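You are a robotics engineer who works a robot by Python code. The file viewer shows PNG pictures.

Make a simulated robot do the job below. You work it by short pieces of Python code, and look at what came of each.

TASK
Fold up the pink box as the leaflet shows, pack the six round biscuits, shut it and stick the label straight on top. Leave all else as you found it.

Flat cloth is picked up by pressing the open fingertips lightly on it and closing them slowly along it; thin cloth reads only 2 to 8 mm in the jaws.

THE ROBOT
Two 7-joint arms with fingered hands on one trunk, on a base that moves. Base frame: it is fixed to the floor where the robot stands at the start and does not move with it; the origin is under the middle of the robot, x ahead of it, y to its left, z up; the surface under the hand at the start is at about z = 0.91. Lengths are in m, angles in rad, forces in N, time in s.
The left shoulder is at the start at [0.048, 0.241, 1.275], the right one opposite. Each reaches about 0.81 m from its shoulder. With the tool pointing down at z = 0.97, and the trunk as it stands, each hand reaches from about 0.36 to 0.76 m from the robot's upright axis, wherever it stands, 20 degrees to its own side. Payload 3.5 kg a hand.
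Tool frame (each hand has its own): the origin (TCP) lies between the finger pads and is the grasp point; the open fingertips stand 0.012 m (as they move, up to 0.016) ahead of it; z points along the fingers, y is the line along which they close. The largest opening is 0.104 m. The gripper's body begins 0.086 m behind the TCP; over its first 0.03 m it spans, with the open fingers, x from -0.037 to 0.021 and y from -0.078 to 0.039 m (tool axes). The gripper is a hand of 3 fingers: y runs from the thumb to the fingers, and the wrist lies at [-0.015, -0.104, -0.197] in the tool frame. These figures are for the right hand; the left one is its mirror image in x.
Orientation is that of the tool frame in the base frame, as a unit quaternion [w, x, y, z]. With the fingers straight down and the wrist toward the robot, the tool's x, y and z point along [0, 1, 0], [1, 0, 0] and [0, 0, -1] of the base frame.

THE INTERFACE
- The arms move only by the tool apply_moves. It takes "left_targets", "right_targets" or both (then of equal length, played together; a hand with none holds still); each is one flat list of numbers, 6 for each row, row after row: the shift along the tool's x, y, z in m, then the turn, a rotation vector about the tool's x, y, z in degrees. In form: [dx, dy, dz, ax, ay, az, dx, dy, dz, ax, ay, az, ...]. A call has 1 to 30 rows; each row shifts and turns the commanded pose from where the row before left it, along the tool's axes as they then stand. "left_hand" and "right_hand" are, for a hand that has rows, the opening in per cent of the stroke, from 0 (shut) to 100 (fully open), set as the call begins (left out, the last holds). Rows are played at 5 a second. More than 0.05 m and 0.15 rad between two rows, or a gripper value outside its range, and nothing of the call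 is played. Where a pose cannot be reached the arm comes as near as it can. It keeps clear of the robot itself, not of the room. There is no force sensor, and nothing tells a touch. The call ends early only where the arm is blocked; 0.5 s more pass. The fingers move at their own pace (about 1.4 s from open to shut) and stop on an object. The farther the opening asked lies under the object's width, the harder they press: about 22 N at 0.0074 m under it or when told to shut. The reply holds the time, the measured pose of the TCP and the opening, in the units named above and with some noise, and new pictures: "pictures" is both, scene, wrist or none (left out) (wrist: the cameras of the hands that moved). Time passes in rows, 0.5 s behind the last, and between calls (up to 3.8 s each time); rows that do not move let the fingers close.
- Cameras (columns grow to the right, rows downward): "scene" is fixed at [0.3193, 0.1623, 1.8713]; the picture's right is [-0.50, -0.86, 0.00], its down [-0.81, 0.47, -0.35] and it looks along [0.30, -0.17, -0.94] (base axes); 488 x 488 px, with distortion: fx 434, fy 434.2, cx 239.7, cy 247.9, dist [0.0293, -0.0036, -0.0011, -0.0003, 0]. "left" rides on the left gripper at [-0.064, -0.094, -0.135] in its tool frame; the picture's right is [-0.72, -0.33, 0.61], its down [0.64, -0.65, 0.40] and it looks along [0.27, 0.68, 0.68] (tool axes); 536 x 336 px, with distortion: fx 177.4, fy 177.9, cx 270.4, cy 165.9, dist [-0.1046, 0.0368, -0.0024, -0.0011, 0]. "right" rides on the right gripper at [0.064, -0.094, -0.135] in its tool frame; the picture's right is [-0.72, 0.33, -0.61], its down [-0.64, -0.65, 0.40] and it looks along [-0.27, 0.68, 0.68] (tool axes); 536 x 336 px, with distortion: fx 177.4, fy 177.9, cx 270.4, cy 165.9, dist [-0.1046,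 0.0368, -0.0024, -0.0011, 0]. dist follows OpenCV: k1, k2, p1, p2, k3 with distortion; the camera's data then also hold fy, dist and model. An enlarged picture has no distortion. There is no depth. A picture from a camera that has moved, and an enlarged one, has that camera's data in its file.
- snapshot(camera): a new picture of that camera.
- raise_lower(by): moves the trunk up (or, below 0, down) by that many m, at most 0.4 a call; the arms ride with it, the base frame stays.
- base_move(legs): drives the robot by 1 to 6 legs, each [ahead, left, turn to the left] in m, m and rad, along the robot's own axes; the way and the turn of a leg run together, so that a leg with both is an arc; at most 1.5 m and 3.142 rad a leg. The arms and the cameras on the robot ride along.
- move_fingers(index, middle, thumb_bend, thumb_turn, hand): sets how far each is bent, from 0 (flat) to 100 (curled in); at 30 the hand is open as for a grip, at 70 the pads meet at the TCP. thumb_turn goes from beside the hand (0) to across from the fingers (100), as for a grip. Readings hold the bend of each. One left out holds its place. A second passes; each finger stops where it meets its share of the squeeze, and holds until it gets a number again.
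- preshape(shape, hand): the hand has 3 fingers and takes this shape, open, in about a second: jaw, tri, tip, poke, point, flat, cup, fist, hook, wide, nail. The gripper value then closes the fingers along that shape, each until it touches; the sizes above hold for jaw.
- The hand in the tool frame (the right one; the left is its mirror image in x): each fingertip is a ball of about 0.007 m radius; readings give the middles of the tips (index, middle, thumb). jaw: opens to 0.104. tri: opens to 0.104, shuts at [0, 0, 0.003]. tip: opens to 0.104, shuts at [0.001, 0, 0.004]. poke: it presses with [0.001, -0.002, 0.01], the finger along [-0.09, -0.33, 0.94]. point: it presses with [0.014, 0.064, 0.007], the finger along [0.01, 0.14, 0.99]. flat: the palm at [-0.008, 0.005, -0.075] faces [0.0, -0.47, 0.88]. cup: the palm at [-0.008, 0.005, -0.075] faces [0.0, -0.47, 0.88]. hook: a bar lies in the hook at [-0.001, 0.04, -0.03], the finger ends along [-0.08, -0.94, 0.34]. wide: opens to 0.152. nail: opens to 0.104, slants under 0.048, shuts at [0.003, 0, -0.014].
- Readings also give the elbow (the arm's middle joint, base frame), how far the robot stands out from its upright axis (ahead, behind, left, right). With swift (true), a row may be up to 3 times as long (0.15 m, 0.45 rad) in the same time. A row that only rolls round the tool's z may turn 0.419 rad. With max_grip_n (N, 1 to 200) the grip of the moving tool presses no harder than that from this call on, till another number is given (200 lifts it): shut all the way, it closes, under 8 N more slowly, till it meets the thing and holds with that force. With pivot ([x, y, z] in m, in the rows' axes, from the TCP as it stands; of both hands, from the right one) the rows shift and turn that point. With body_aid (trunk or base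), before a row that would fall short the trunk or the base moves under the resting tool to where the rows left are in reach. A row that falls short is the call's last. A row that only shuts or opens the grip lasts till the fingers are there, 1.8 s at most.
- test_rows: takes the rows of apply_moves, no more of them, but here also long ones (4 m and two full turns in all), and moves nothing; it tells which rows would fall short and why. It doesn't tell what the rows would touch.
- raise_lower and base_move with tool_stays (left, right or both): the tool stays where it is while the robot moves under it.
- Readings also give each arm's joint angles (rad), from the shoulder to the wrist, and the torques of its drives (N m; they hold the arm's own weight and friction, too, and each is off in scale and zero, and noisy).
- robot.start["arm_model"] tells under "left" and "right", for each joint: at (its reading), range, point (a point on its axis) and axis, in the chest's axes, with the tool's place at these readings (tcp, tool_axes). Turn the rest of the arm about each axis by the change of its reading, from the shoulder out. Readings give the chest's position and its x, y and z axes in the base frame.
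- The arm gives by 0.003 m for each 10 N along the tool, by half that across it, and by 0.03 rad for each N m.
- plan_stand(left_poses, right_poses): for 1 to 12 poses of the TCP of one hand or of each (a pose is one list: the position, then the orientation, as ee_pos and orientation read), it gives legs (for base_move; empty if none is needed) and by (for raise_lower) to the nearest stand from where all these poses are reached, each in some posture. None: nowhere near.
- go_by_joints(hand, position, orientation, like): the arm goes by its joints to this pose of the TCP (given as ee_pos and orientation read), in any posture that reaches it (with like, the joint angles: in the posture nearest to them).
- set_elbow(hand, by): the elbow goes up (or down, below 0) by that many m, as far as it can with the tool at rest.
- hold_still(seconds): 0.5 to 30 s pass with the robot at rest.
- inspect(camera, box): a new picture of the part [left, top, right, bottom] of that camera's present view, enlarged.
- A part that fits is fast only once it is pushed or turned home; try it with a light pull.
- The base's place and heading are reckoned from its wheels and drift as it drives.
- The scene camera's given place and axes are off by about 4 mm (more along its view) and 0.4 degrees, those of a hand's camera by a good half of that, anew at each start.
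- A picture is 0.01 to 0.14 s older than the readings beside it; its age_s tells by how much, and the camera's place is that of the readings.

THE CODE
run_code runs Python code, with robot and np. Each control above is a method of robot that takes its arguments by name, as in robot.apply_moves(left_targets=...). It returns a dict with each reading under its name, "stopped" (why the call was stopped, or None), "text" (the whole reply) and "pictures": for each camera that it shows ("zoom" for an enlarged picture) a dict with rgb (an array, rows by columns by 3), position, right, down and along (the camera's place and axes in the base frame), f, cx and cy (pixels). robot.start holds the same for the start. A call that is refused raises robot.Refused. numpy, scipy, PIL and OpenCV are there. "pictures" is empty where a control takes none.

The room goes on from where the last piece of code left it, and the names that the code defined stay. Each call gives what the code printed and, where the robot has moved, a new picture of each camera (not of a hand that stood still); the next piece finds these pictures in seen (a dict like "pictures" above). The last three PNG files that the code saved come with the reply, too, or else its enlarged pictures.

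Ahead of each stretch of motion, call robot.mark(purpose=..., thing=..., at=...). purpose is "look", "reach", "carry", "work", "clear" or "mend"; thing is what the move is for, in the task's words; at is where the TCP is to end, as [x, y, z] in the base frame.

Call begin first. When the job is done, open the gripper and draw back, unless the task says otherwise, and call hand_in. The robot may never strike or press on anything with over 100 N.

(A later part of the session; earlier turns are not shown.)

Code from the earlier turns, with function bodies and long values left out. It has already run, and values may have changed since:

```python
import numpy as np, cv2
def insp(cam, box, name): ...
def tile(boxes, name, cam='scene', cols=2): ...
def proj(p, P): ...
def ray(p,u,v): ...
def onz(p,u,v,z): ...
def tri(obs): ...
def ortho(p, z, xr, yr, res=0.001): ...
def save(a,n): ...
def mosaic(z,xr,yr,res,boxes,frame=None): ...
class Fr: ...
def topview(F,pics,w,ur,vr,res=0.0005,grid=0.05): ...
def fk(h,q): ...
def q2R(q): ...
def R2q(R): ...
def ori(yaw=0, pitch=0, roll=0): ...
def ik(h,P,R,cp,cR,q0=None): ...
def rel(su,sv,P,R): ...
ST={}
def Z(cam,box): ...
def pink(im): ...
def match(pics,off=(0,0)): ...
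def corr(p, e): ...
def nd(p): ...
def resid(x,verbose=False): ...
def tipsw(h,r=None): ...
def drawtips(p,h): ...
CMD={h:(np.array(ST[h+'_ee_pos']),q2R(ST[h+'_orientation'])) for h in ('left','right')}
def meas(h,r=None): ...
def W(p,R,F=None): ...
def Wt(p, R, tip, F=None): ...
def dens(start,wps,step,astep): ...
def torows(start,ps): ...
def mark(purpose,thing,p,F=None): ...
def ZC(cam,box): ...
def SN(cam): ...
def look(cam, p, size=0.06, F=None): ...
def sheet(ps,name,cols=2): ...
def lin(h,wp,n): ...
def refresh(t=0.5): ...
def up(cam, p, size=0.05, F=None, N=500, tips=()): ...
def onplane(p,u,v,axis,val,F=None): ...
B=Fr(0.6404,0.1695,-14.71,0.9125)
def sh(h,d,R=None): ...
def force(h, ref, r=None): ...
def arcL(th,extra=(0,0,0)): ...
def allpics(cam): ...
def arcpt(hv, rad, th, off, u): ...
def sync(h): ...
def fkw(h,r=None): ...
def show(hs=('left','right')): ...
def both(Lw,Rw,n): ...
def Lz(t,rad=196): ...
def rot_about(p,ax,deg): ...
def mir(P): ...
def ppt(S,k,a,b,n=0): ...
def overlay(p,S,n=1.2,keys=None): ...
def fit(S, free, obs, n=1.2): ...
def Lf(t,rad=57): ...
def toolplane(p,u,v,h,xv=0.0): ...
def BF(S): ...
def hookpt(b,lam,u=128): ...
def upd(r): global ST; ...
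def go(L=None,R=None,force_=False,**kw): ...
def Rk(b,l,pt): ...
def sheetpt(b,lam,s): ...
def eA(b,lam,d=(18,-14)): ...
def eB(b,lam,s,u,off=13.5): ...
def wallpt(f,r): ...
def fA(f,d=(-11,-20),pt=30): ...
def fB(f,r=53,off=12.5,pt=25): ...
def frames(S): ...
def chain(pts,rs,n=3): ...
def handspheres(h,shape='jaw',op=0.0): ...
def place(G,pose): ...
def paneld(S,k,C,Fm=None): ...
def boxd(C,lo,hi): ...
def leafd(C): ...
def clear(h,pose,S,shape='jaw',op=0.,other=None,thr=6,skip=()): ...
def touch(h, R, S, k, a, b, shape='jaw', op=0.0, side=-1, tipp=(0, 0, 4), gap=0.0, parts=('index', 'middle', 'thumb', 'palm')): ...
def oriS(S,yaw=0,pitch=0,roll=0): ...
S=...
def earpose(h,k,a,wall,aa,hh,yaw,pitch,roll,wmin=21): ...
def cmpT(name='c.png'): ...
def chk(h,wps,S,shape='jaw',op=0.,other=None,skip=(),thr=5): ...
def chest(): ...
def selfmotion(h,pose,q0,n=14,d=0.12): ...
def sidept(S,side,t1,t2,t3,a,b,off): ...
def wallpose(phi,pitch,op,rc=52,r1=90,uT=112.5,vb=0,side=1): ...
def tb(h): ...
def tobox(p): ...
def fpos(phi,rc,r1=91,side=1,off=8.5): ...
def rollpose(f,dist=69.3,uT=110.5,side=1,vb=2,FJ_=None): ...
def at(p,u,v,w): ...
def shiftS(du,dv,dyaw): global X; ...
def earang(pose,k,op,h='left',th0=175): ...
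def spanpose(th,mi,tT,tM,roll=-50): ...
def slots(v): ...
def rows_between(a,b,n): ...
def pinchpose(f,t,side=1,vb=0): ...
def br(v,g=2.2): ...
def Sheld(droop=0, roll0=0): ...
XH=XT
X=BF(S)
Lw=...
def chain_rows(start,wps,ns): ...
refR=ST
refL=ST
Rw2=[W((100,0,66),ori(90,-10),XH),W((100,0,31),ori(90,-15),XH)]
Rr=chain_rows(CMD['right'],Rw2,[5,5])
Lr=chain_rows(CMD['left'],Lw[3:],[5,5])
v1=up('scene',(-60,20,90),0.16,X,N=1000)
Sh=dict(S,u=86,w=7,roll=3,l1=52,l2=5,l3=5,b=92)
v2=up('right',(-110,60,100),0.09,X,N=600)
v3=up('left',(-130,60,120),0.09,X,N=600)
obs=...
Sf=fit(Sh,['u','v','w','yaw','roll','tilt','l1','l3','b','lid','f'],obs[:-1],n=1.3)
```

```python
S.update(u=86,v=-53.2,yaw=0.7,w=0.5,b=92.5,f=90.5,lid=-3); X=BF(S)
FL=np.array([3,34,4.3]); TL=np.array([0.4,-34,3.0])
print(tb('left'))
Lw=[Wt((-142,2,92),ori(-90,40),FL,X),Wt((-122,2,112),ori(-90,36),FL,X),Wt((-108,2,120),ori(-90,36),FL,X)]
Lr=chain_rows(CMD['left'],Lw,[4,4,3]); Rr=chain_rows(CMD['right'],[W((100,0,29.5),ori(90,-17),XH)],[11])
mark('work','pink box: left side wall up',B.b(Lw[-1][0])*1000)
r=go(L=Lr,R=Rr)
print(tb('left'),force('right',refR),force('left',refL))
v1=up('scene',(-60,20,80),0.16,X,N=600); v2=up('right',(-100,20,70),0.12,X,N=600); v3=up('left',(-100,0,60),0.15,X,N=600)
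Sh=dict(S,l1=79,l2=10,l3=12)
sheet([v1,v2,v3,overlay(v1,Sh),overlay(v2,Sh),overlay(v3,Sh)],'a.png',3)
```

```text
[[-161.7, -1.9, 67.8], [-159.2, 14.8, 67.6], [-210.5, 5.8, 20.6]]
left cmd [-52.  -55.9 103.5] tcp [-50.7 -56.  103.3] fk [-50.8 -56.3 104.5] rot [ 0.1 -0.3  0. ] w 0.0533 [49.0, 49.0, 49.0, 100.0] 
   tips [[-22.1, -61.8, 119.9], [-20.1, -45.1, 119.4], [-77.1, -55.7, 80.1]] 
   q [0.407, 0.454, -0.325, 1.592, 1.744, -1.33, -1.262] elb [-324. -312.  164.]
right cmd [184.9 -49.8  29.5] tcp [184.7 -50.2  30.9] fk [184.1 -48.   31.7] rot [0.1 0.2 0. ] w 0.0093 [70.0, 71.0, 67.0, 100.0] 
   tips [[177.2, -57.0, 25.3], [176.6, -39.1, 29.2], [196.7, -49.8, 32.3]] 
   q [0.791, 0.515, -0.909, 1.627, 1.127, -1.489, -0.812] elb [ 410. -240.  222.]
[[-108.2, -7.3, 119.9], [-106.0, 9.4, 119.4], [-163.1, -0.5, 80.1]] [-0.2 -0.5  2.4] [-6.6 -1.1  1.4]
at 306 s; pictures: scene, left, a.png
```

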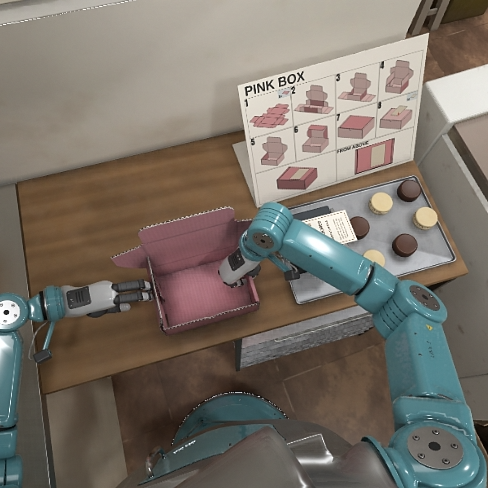

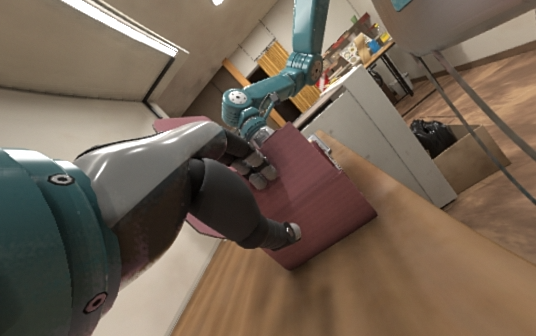

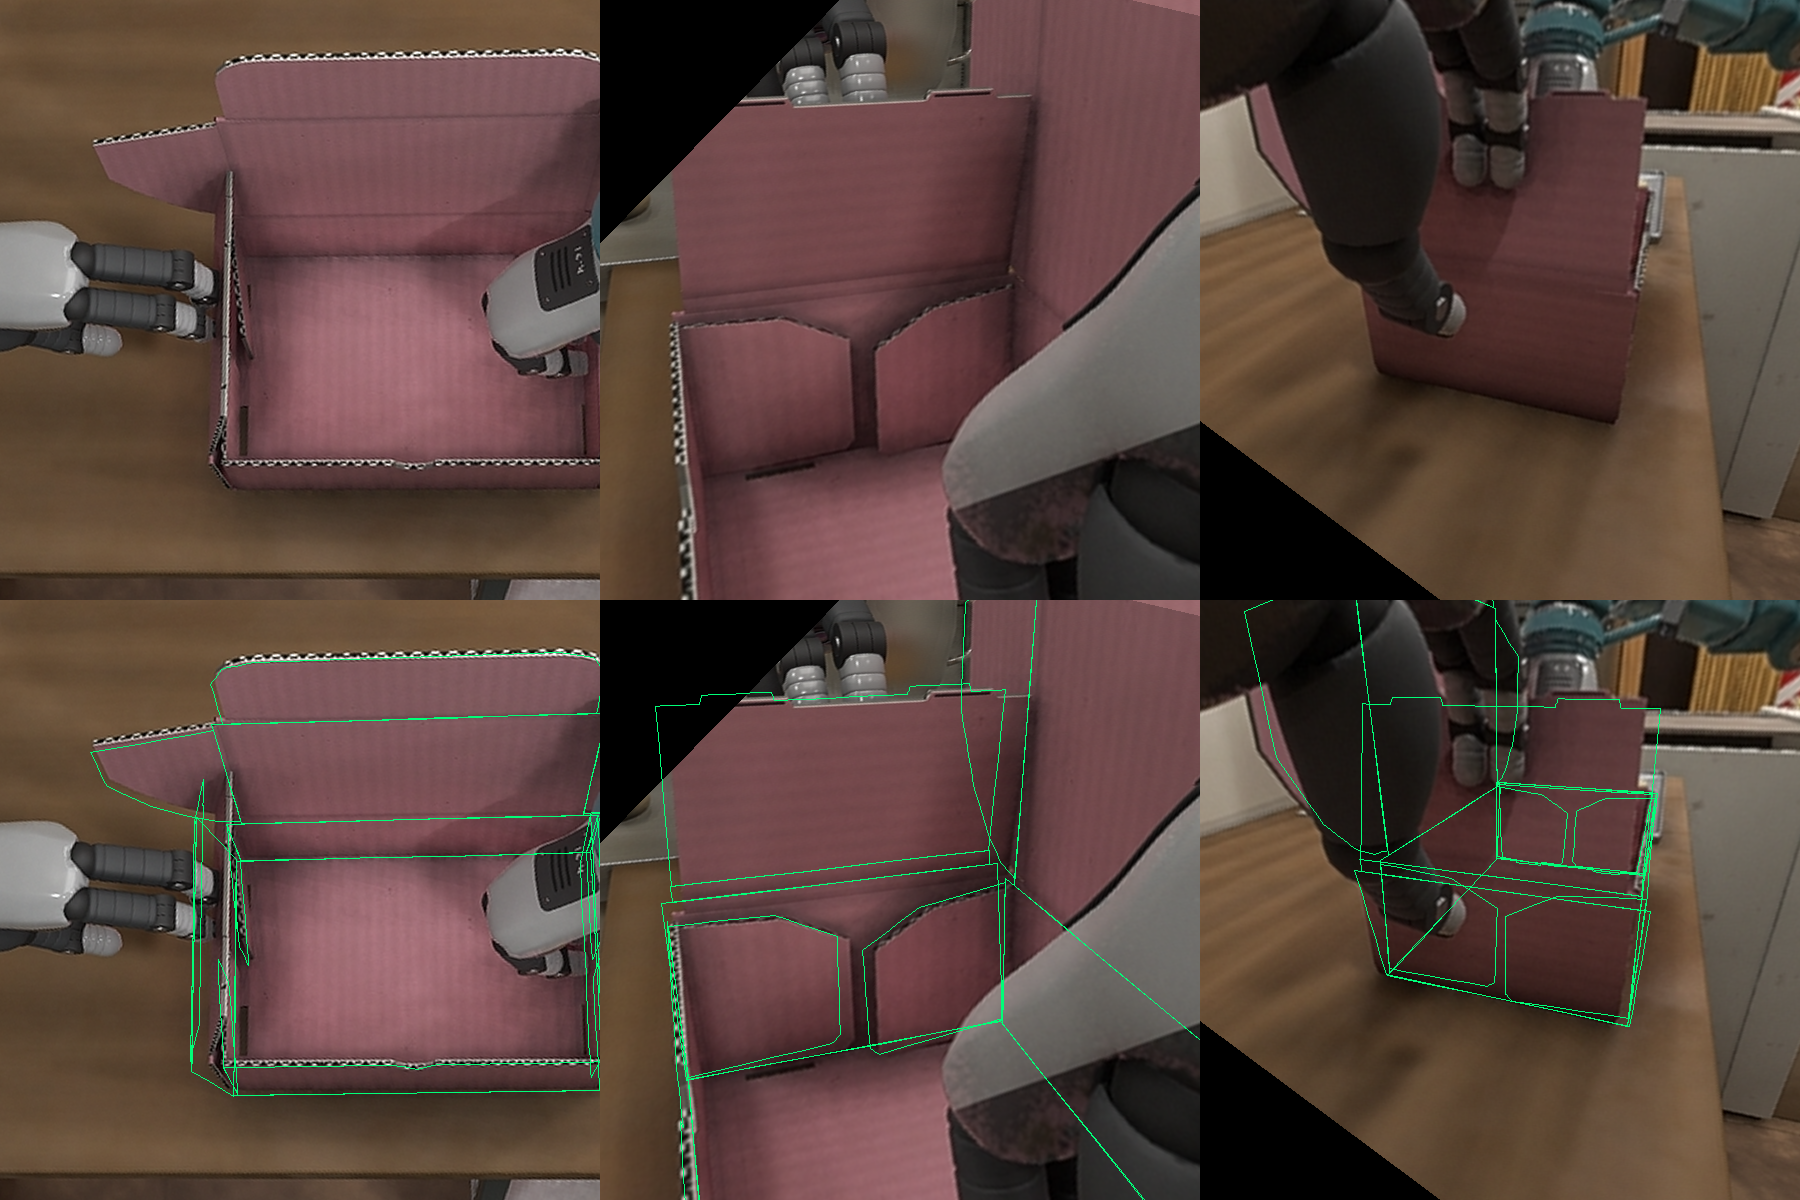

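```python
shiftS(0,1.8,-1)
def rp(f,uT): return rollpose(f,dist=68.3,uT=uT,side=-1,vb=2)
Lw=[Wt((-88,2,121),ori(-90,42),FL,X),rp((67,114),113),rp((56,102),112.5),rp((51.5,94),112.5),rp((47.5,81),112.5),rp((46.5,69),112.5)]
ORs=place(handspheres('right','jaw',0.12),CMD['right'])
for w_ in Lw: print(np.round(X.b(w_[0])*1000),np.round(X.b(w_[0]+w_[1]@TL/1000)*1000),clear('left',w_,S,'jaw',0.52,other=ORs,skip=('l1','l2','l3'),thr=8))
mark('work','pink box: roll left inner wall over',B.b(Lw[-1][0])*1000)
r=go(L=Lw,step=0.008,astep=0.06)
print(tb('left'),force('right',refR),force('left',refL))
v1=up('scene',(-60,20,60),0.16,X,N=600); v2=up('right',(-80,0,50),0.12,X,N=600); v3=up('left',(-100,0,40),0.13,X,N=600)
Sh=dict(S,l1=90,l2=55,l3=55)
sheet([v1,v2,v3,overlay(v1,Sh),overlay(v2,Sh),overlay(v3,Sh)],'a.png',3)
```

```text
{'u': np.float64(86.0), 'v': np.float64(-51.4), 'b': 92.5, 'yaw': -0.3, 'f': 90.5, 'lid': -3, 'tuck': 0, 'lr': 0, 'w': 0.5, 'br': 90, 'fr': 90, 'r1': 90, 'r2': 90, 'r3': 90, 'fl': 85, 'bl': 95}
[-116.   -1.  101.] [-139.   -1.   76.] []
[-93.  -1.  92.] [-114.   -1.   64.] ['thumb-fl 4']
[-87.  -1.  86.] [-113.   -1.   65.] ['thumb-fl 4']
[-84.  -1.  82.] [-113.   -1.   65.] ['thumb-fl 4']
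[-81.  -1.  75.] [-113.   -1.   61.] ['thumb-fl 1']
[-81.  -1.  64.] [-113.   -1.   53.] ['thumb-fl -2', 'thumb-bl 8']
left cmd [  5.4 -52.   64.4] tcp [  6.2 -52.7  65.8] fk [  5.7 -51.5  66.3] rot [ 0.1 -0.5  0.2] w 0.0543 [49.0, 49.0, 49.0, 100.0] 
   tips [[38.8, -58.8, 71.1], [40.7, -41.8, 70.5], [-26.7, -52.0, 53.5]] 
   q [0.571, 0.365, -0.604, 1.62, 1.332, -1.297, -0.963] elb [-293. -268.  174.]
[[-47.1, -7.7, 71.1], [-45.4, 9.3, 70.5], [-112.7, -1.2, 53.5]] [0.6 0.3 3.5] [-6.1 -1.7  4.3]
at 311 s; pictures: scene, left, a.png
```

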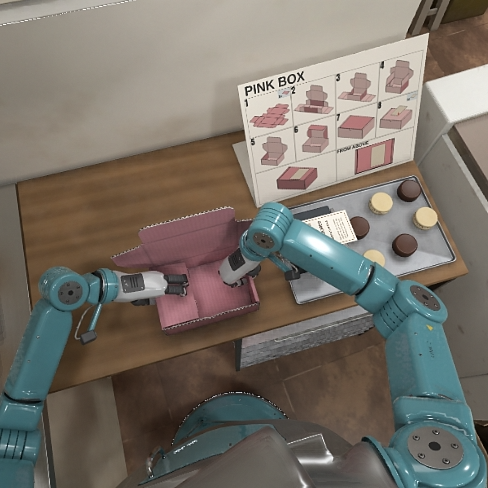

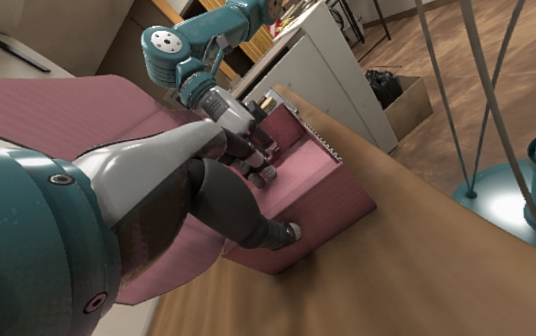

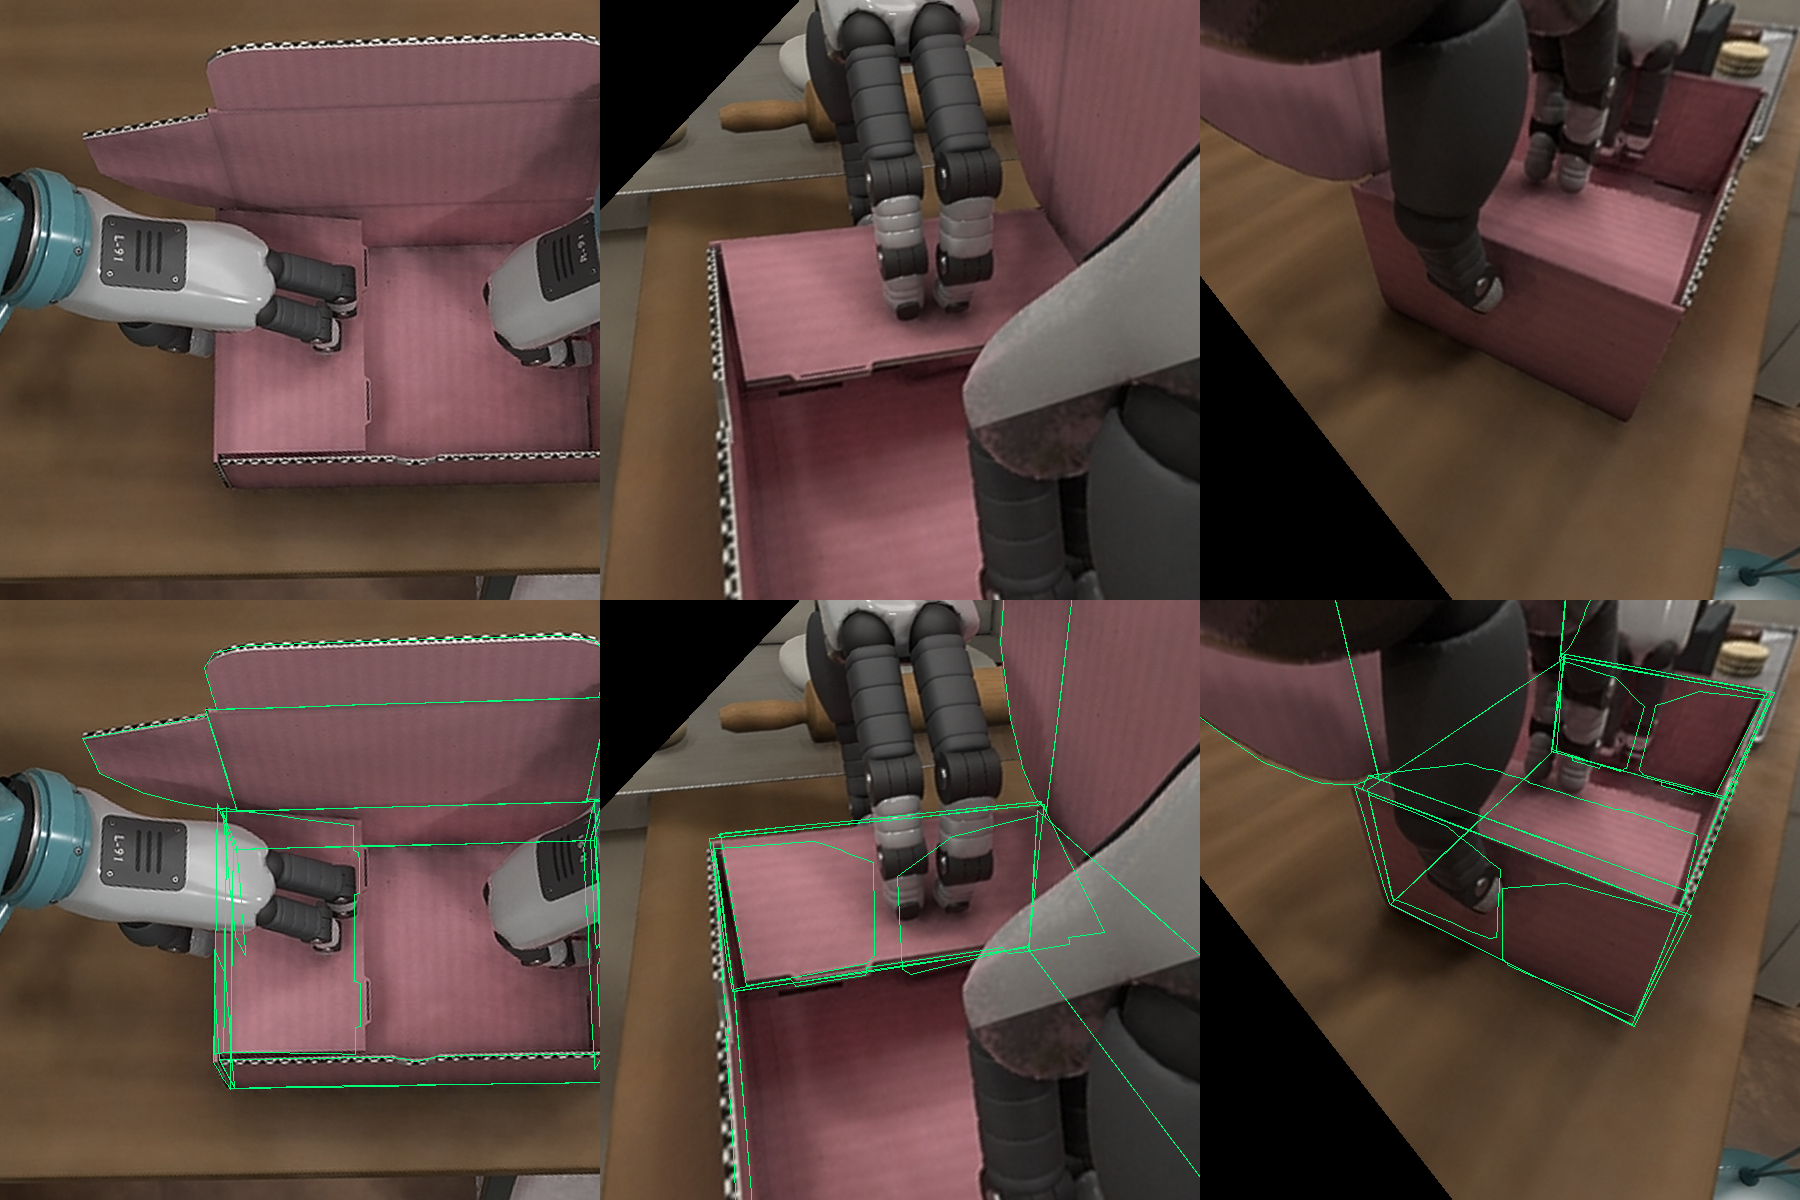

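```python
shiftS(0.5,0.3,0)
def pp(f,t,side=-1,vb=0,scale=1.52):
    d=np.hypot(t[0]-f[0],f[1]-t[1]); pit=np.degrees(np.arctan2(f[1]-t[1],t[0]-f[0]))
    return Wt((side*t[0],vb,t[1]),ori(90*side,pit),(0,-d/2,3.7),X),np.interp(d,[27.7,40.5,55.8,69.3],[18.8,29.6,42.8,53.5])/scale
mark('work','pink box: roll left inner wall down into its slots',(-100,0,27),X)
for f,t in [((53,48),(112.5,39)),((68,33),(113,30)),((81,27),(113,26))]:
    w_,op=pp(f,t)
    r=go(L=rows_between(CMD['left'],w_,4),lh=op,quiet=True)
    print(round(op),ST['left_grip_width'],tb('left'),force('left',refL))
w2=W((-100,0,26),ori(-90,0),X)
r=go(L=rows_between(CMD['left'],w2,3)+[w2]*4,lh=0,max_grip_n=200,quiet=True)
print(ST['left_grip_width'],tb('left'),force('left',refL),ST['right_grip_width'])
S.update(l1=90,l2=90,l3=90,fl=90,bl=90)
v1=up('scene',(0,0,40),0.16,X); v2=up('right',(-96,-37,3),0.035,X); v3=up('right',(-96,37,3),0.035,X); v4=up('left',(96,0,10),0.07,X)
sheet([v1,br(v2,1.7),br(v3,1.7),br(v4,1.7)],'a.png',2)
```

```text
{'u': np.float64(86.5), 'v': np.float64(-51.1), 'b': 92.5, 'yaw': -0.3, 'f': 90.5, 'lid': -3, 'tuck': 0, 'lr': 0, 'w': 0.5, 'br': 90, 'fr': 90, 'r1': 90, 'r2': 90, 'r3': 90, 'fl': 85, 'bl': 95}
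30 0.0406 [[-58.4, -5.9, 49.7], [-56.8, 11.6, 50.8], [-110.4, 0.3, 43.3]] [-8.3 -2.5  7. ]
22 0.031 [[-71.9, -5.9, 34.7], [-69.6, 10.3, 35.0], [-109.9, 0.4, 32.5]] [-8.  -1.6  6.1]
15 0.0245 [[-77.2, -5.6, 31.9], [-76.3, 10.9, 32.1], [-110.1, -0.8, 31.7]] [-1.1 -2.4  8.6]
0.0229 [[-78.3, -5.9, 33.0], [-77.9, 11.2, 33.9], [-110.0, -0.5, 32.4]] [ 1.6 -1.7 13.4] 0.009
at 316 s; pictures: scene, left, a.png
```

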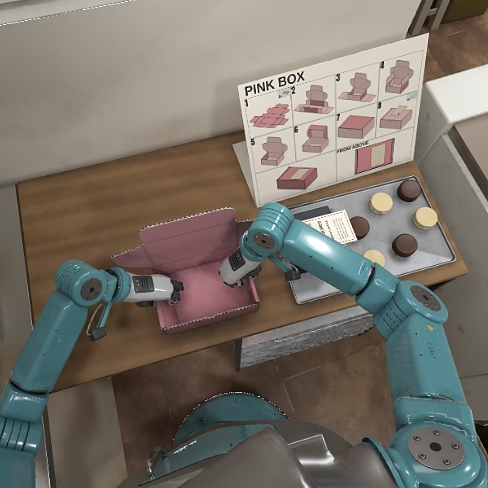

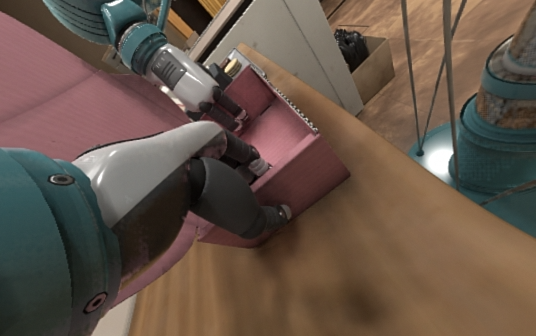

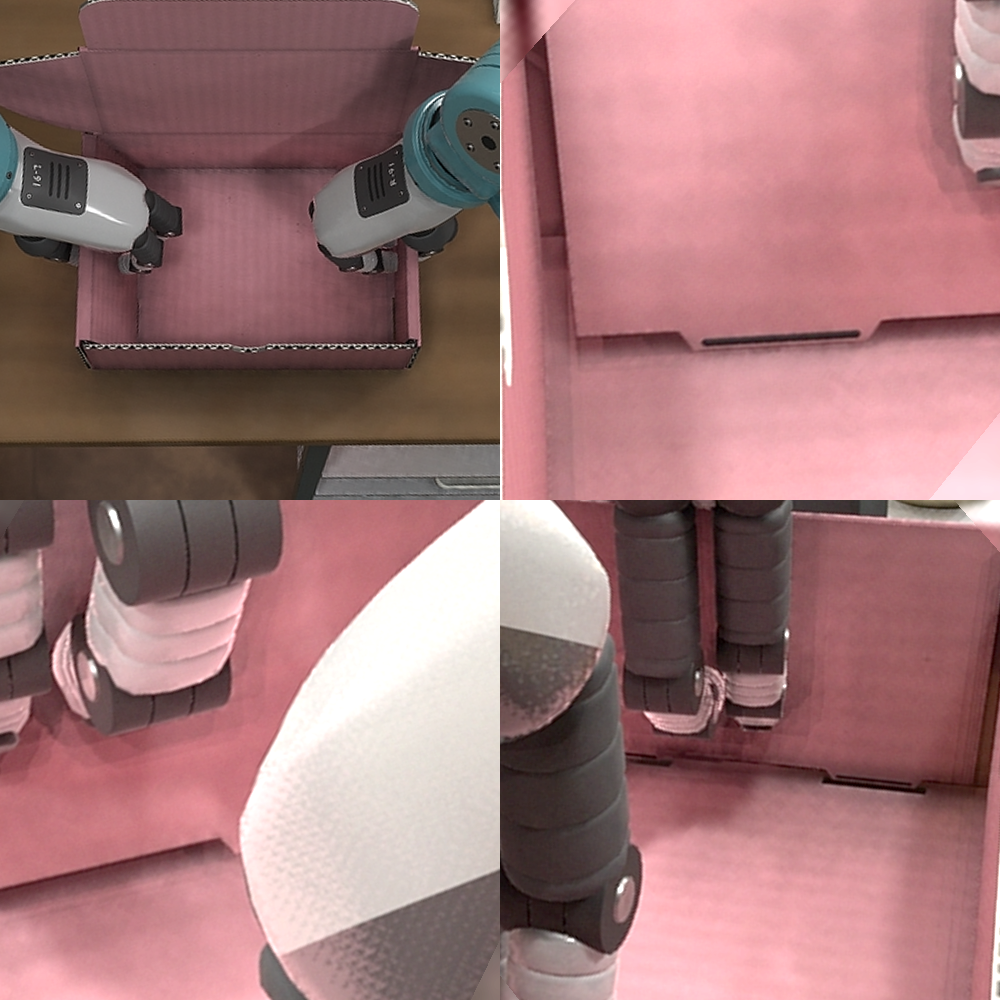

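```python
w2=W((-99,0,37),ori(-90,0),X)
r=go(L=rows_between(CMD['left'],w2,3)+[w2]*3,quiet=True)
print(ST['left_grip_width'],tb('left'),force('left',refL),ST['right_grip_width'])
v1=up('scene',(0,0,40),0.16,X); v2=up('right',(-96,-37,3),0.035,X); v3=up('left',(-100,-60,70),0.035,X); v4=up('left',(96,0,10),0.07,X)
sheet([v1,br(v2,1.7),br(v3,1.4),br(v4,1.7)],'a.png',2)
```

```text
0.0212 [[-81.1, -6.3, 34.4], [-80.4, 10.9, 33.3], [-112.9, -1.0, 34.2]] [-0.7 -2.1 -0.5] 0.0105
at 318 s; pictures: scene, a.png
```

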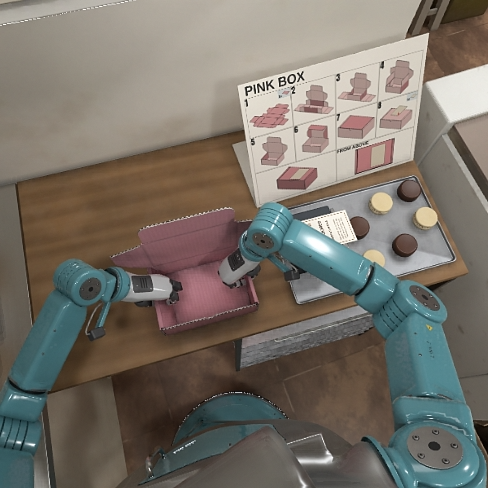

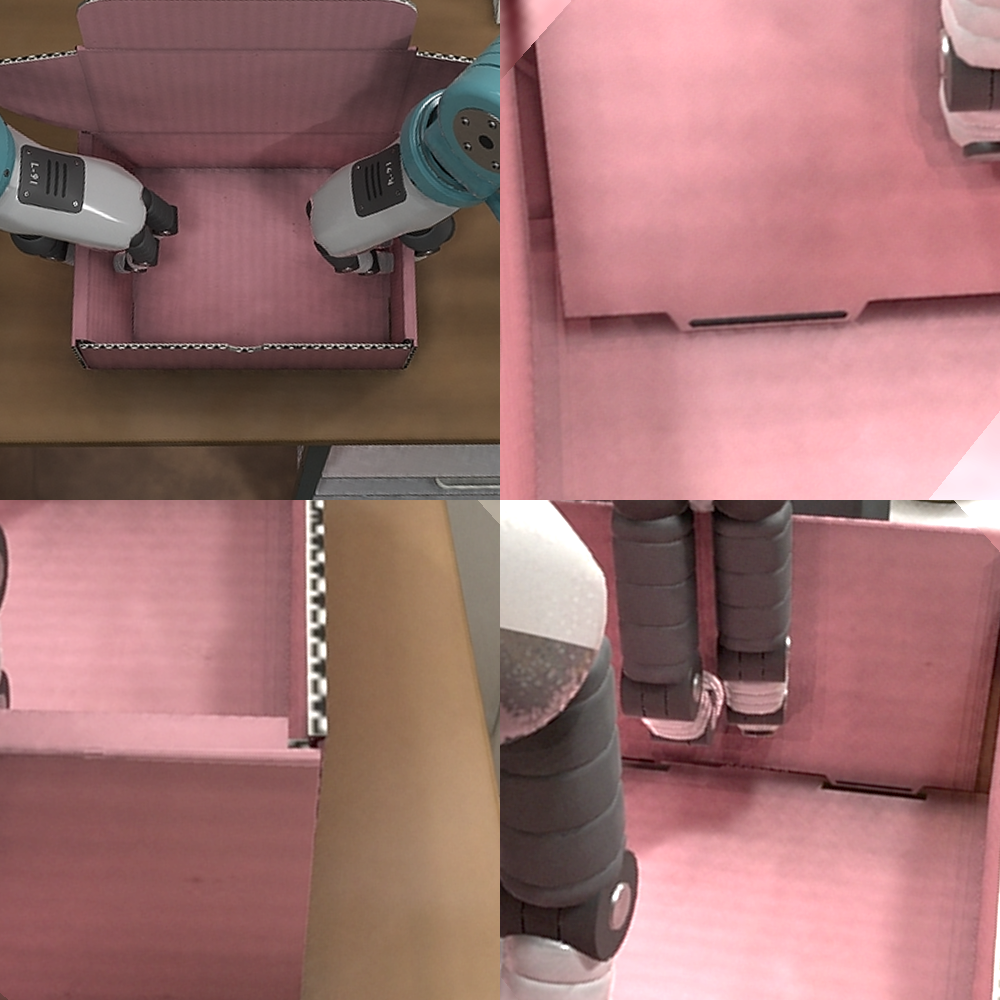

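```python
shiftS(-2,0,0)
mark('mend','pink box: left tabs into their slots',(-100,0,25),X)
w1=W((-92,0,35),ori(-90,0),X); w2=W((-92,0,20),ori(-90,0),X); w3=W((-92.5,0,23),ori(-90,0),X)
r=go(L=rows_between(CMD['left'],w1,3)+rows_between(w1,w2,3)+[w3],lh=20.5,quiet=True)
print(ST['left_grip_width'],tb('left'),force('left',refL),ST['right_grip_width'])
v1=up('left',(-100,-60,70),0.035,X); v2=up('right',(-96,-37,3),0.035,X)
w4=W((-100,0,25),ori(-90,0),X)
r=go(L=rows_between(CMD['left'],w4,5)+[w4]*3,lh=0,quiet=True)
print(ST['left_grip_width'],tb('left'),force('left',refL),ST['right_grip_width'])
v3=up('left',(-100,-60,70),0.035,X); v4=up('right',(-96,-37,3),0.035,X)
sheet([br(v1,1.4),br(v2,1.7),br(v3,1.4),br(v4,1.7)],'a.png',2)
```

```text
{'u': np.float64(84.5), 'v': np.float64(-51.1), 'b': 92.5, 'yaw': -0.3, 'f': 90.5, 'lid': -3, 'tuck': 0, 'lr': 0, 'w': 0.5, 'br': 90, 'fr': 90, 'r1': 90, 'r2': 90, 'r3': 90, 'fl': 90, 'bl': 90, 'l1': 90, 'l2': 90, 'l3': 90}
0.0333 [[-67.9, -7.8, 18.9], [-68.8, 10.7, 18.9], [-110.9, -0.6, 19.6]] [-3.  -1.9  1. ] 0.0105
0.012 [[-89.6, -7.1, 20.8], [-89.0, 10.8, 20.8], [-108.7, -1.3, 22.3]] [-7.2 -2.7  0.1] 0.0089
at 322 s; pictures: scene, left, a.png
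```

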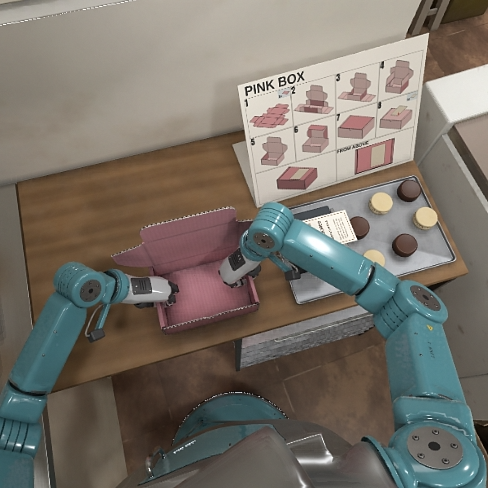

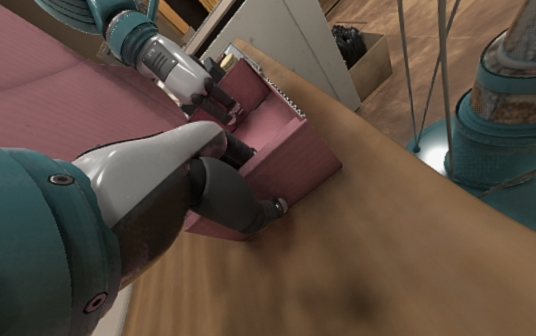

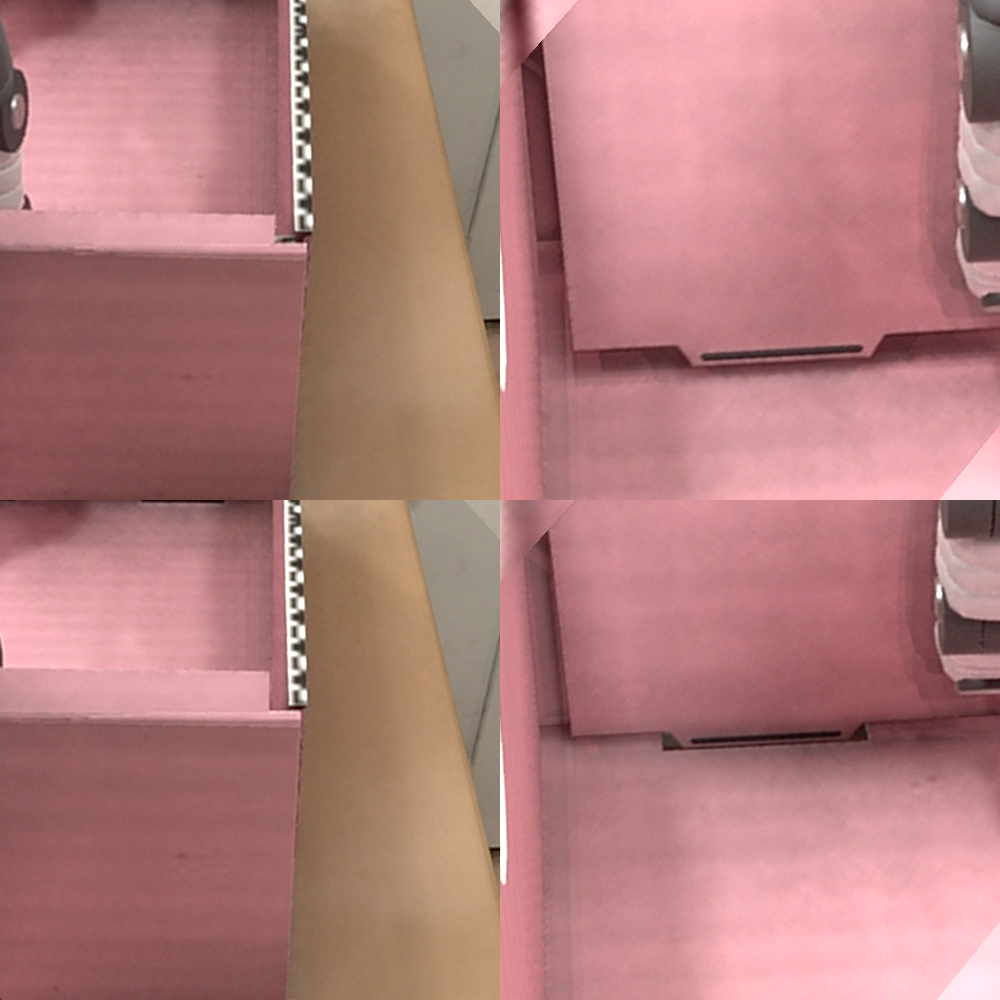

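```python
mark('work','pink box: seat the tabs',(100,0,25),X)
r=go(L=[sh('left',(0,0,-6))],R=[sh('right',(0,0,-4))],step=0.003,quiet=True)
print(ST['left_grip_width'],ST['right_grip_width'],force('left',refL),force('right',refR))
v1=up('left',(96,-37,3),0.035,X); v2=up('right',(-96,-37,3),0.035,X)
wr=W((100,0,28),ori(90,-8),XH)
mark('clear','pink box: let go of the right wall',B.b(wr[0])*1000)
r=go(R=[CMD['right']]*2+rows_between(CMD['right'],wr,4),rh=38,quiet=True)
print(ST['left_grip_width'],ST['right_grip_width'],tb('right'))
v3=up('left',(96,-37,3),0.035,X); v4=up('scene',(0,0,40),0.16,X)
sheet([br(v1,1.7),br(v2,1.7),br(v3,1.7),v4],'a.png',2)
```

```text
0.0114 0.0085 [-9.2 -4.2  4.9] [ 2.3  1.2 10.9]
0.0115 0.0411 [[76.0, -7.5, 21.7], [74.6, 9.8, 21.3], [129.2, 1.8, 31.3]]
at 325 s; pictures: scene, right, a.png
```

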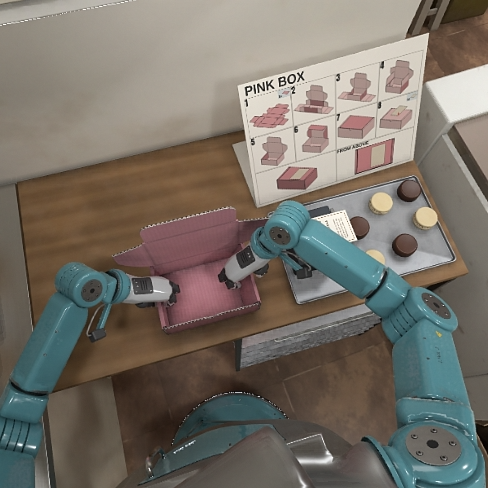

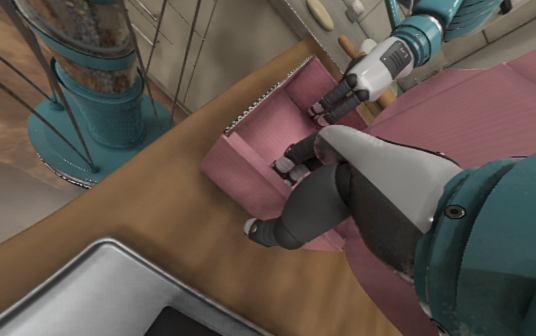

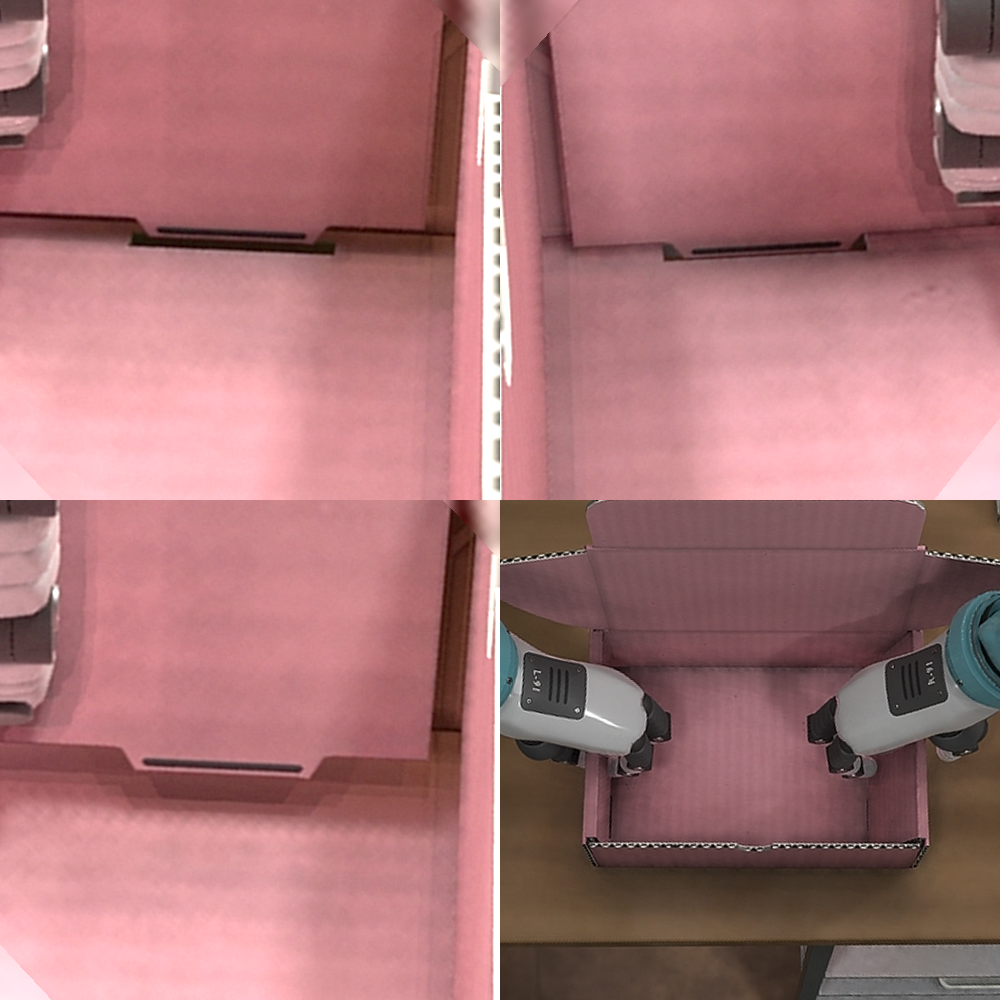

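```python
v=up('scene',(0,0,40),0.14,X,N=900); save(slots(v),'b.png')
mark('mend','pink box: right tabs into their slots',(100,20,24),X)
w1=W((97,20,27),ori(90,0),X); w2=W((100.5,20,21),ori(90,0),X)
r=go(R=rows_between(CMD['right'],w1,3),quiet=True)
r=go(R=rows_between(w1,w2,5)+[w2]*2,rh=9,quiet=True)
print(ST['left_grip_width'],ST['right_grip_width'],tb('right'),force('right',refR))
v3=up('left',(96,-37,3),0.035,X); v4=up('right',(100,-60,70),0.035,X)
sheet([br(v3,1.7),br(v4,1.4)],'a.png',2)
```

```text
0.0118 0.0144 [[91.6, 12.7, 21.7], [91.4, 30.1, 21.2], [110.8, 18.9, 23.0]] [3.1 0.8 1.8]
at 329 s; pictures: scene, right, b.png, a.png
```

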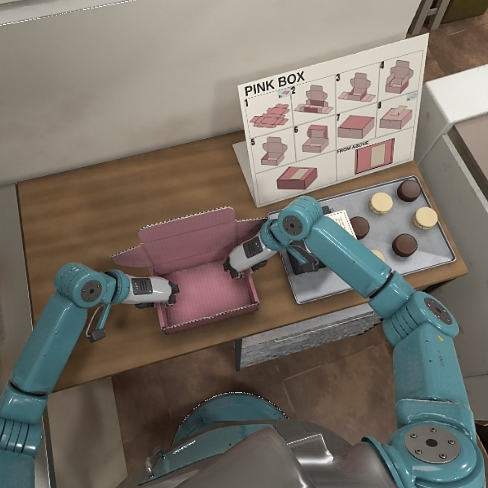

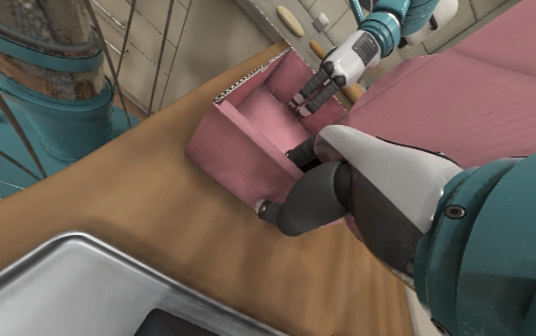

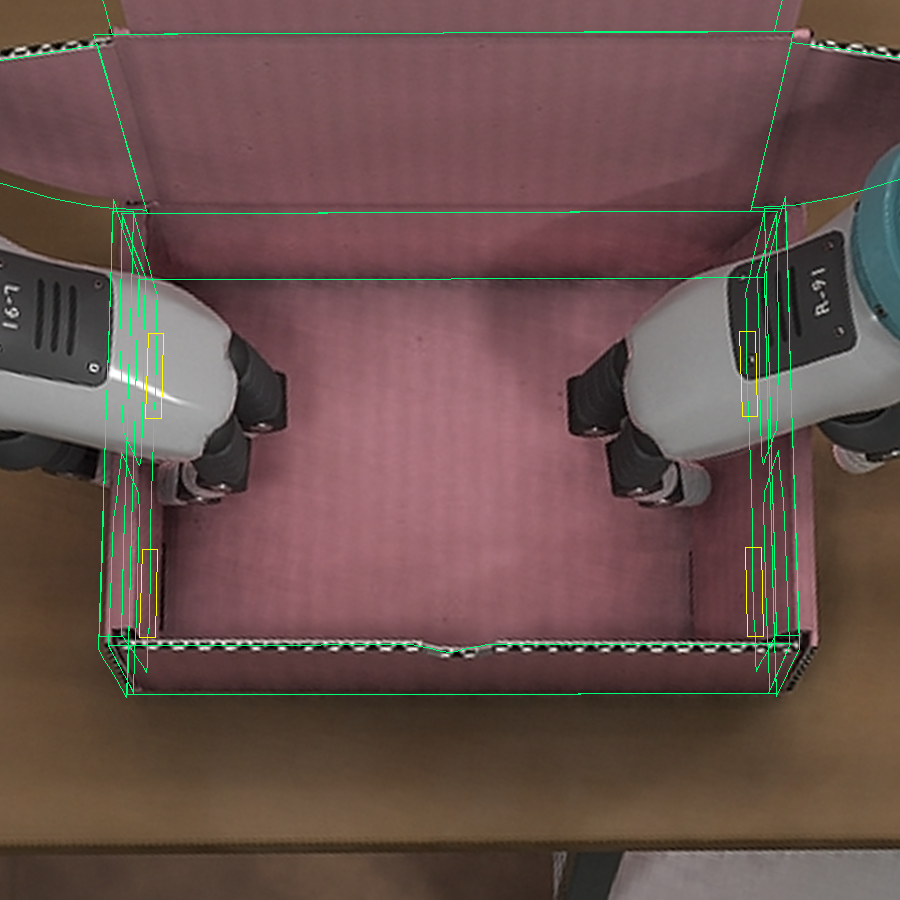

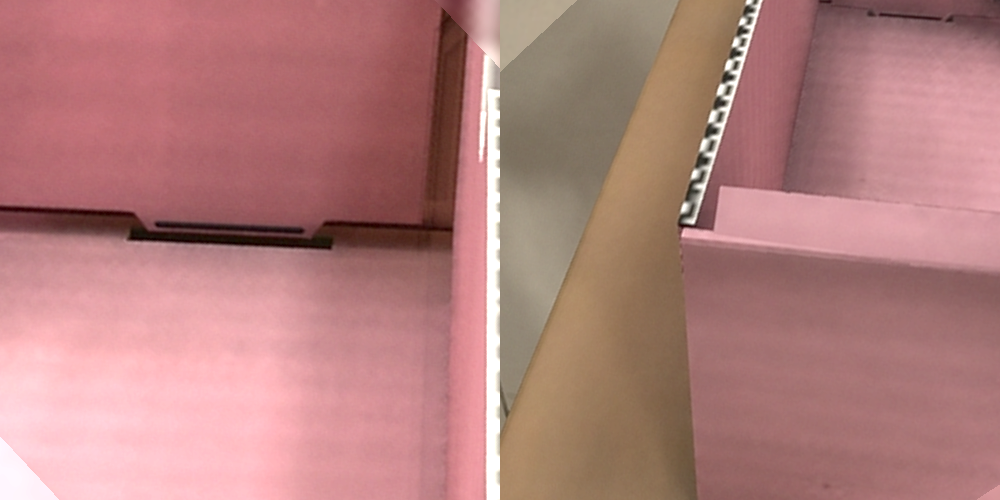

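```python
shiftS(3.5,0,0)
print(np.round(X.b(CMD['left'][0])*1000,1),np.round(X.b(CMD['right'][0])*1000,1))
mark('clear','pink box: let go of the left wall',(-100,0,24),X)
wl=W((-101,0,22),ori(-90,0),X)
wr=W((99,20,21),ori(90,0),X)
r=go(L=[CMD['left']]*2+rows_between(CMD['left'],wl,3),R=rows_between(CMD['right'],wr,5),lh=22,quiet=True)
print(ST['left_grip_width'],ST['right_grip_width'],tb('left'))
v1=up('right',(-96,-37,3),0.035,X); v3=up('left',(96,-37,3),0.035,X); v4=up('scene',(0,0,40),0.14,X); v2=up('left',(-100,-60,70),0.035,X)
sheet([br(v1,1.7),br(v2,1.4),br(v3,1.7),v4],'a.png',2)
```

```text
{'u': np.float64(88.0), 'v': np.float64(-51.1), 'b': 92.5, 'yaw': -0.3, 'f': 90.5, 'lid': -3, 'tuck': 0, 'lr': 0, 'w': 0.5, 'br': 90, 'fr': 90, 'r1': 90, 'r2': 90, 'r3': 90, 'fl': 90, 'bl': 90, 'l1': 90, 'l2': 90, 'l3': 90}
[-103.5   -0.    19. ] [97. 20. 21.]
0.0356 0.0129 [[-78.1, -6.8, 18.4], [-77.0, 10.4, 17.2], [-125.6, -0.4, 19.1]]
at 331 s; pictures: scene, left, a.png
```

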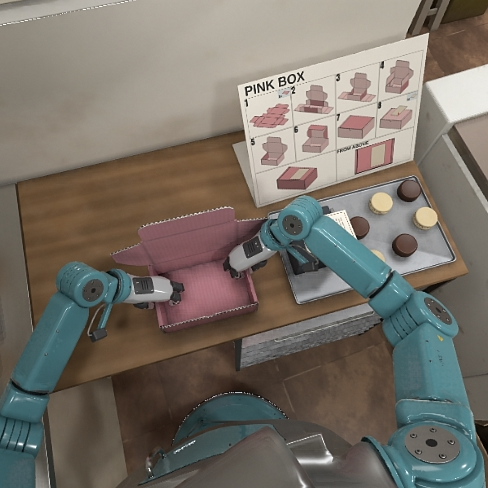

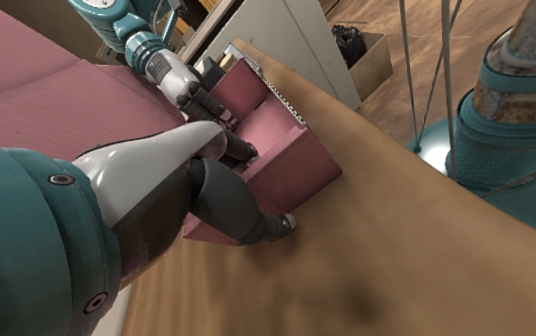

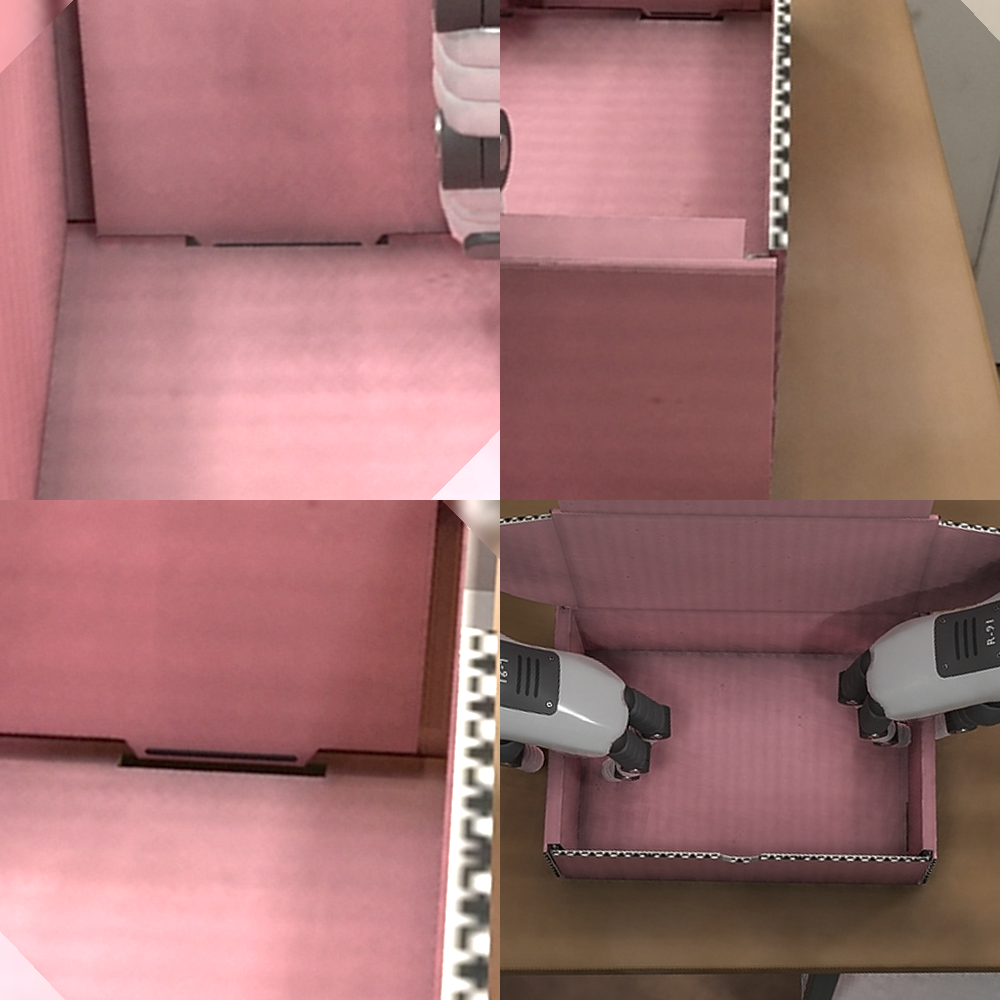

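```python
shiftS(-1.5,1.5,-1.2)
FL2=np.array([2.5,24,4.0])
ORs=place(handspheres('right','jaw',0.12),CMD['right'])
wps=[W((-101,0,95),ori(-90,0),X),W((-40,-25,112),ori(-90,12),X),Wt((97.5,-42,98),ori(-90,28),FL2,X),Wt((98,-42,88),ori(-90,28),FL2,X)]
print(chk('left',wps,S,'jaw',0.33,other=ORs,skip=('base',)))
mark('mend','pink box: press the right strip down',B.b(wps[-1][0])*1000)
t=go(L=wps,test=True)
```

```text
{'u': np.float64(86.5), 'v': np.float64(-49.6), 'b': 92.5, 'yaw': -1.5, 'f': 90.5, 'lid': -3, 'tuck': 0, 'lr': 0, 'w': 0.5, 'br': 90, 'fr': 90, 'r1': 90, 'r2': 90, 'r3': 90, 'fl': 90, 'bl': 90, 'l1': 90, 'l2': 90, 'l3': 90}
[ 75. -44.  80.] ['index-r2 3', 'middle-r2 3']
True
8 rows: every row is in reach
left fingertips at the last pose, as now bent (base frame): [[0.494, 0.019, 1.002], [0.51, 0.013, 1.001], [0.512, 0.058, 0.98]]
at 331 s; pictures: scene
```

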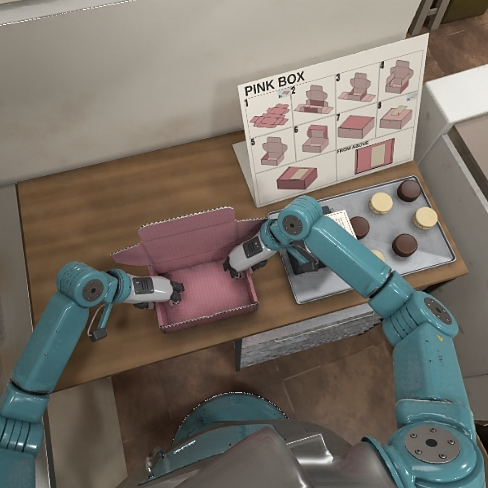

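```python
r=go(L=wps,step=0.03,quiet=True); refL=ST
print(ST['left_fingertips'],tb('left'),ST['right_grip_width'],tb('right'))
v1=up('scene',(98,-40,78),0.04,X,tips=('left',)); v2=up('right',(98,-42,78),0.035,X,tips=('left',)); v3=up('left',(98,-42,78),0.035,X,tips=('left',)); v4=up('left',(96,-37,3),0.035,X)
sheet([slots(v1),v2,v3,br(v4,1.7)],'a.png',2)
```

```text
[[-0.0064, 0.0234, 0.0029], [0.0108, 0.0245, 0.0041], [-0.0001, -0.0241, 0.002]] [[94.5, -50.9, 89.5], [96.1, -33.7, 89.0], [52.2, -44.4, 68.0]] 0.0097 [[89.3, 14.3, 19.0], [88.9, 30.5, 19.1], [110.7, 20.7, 19.9]]
at 334 s; pictures: scene, right, left, a.png
```

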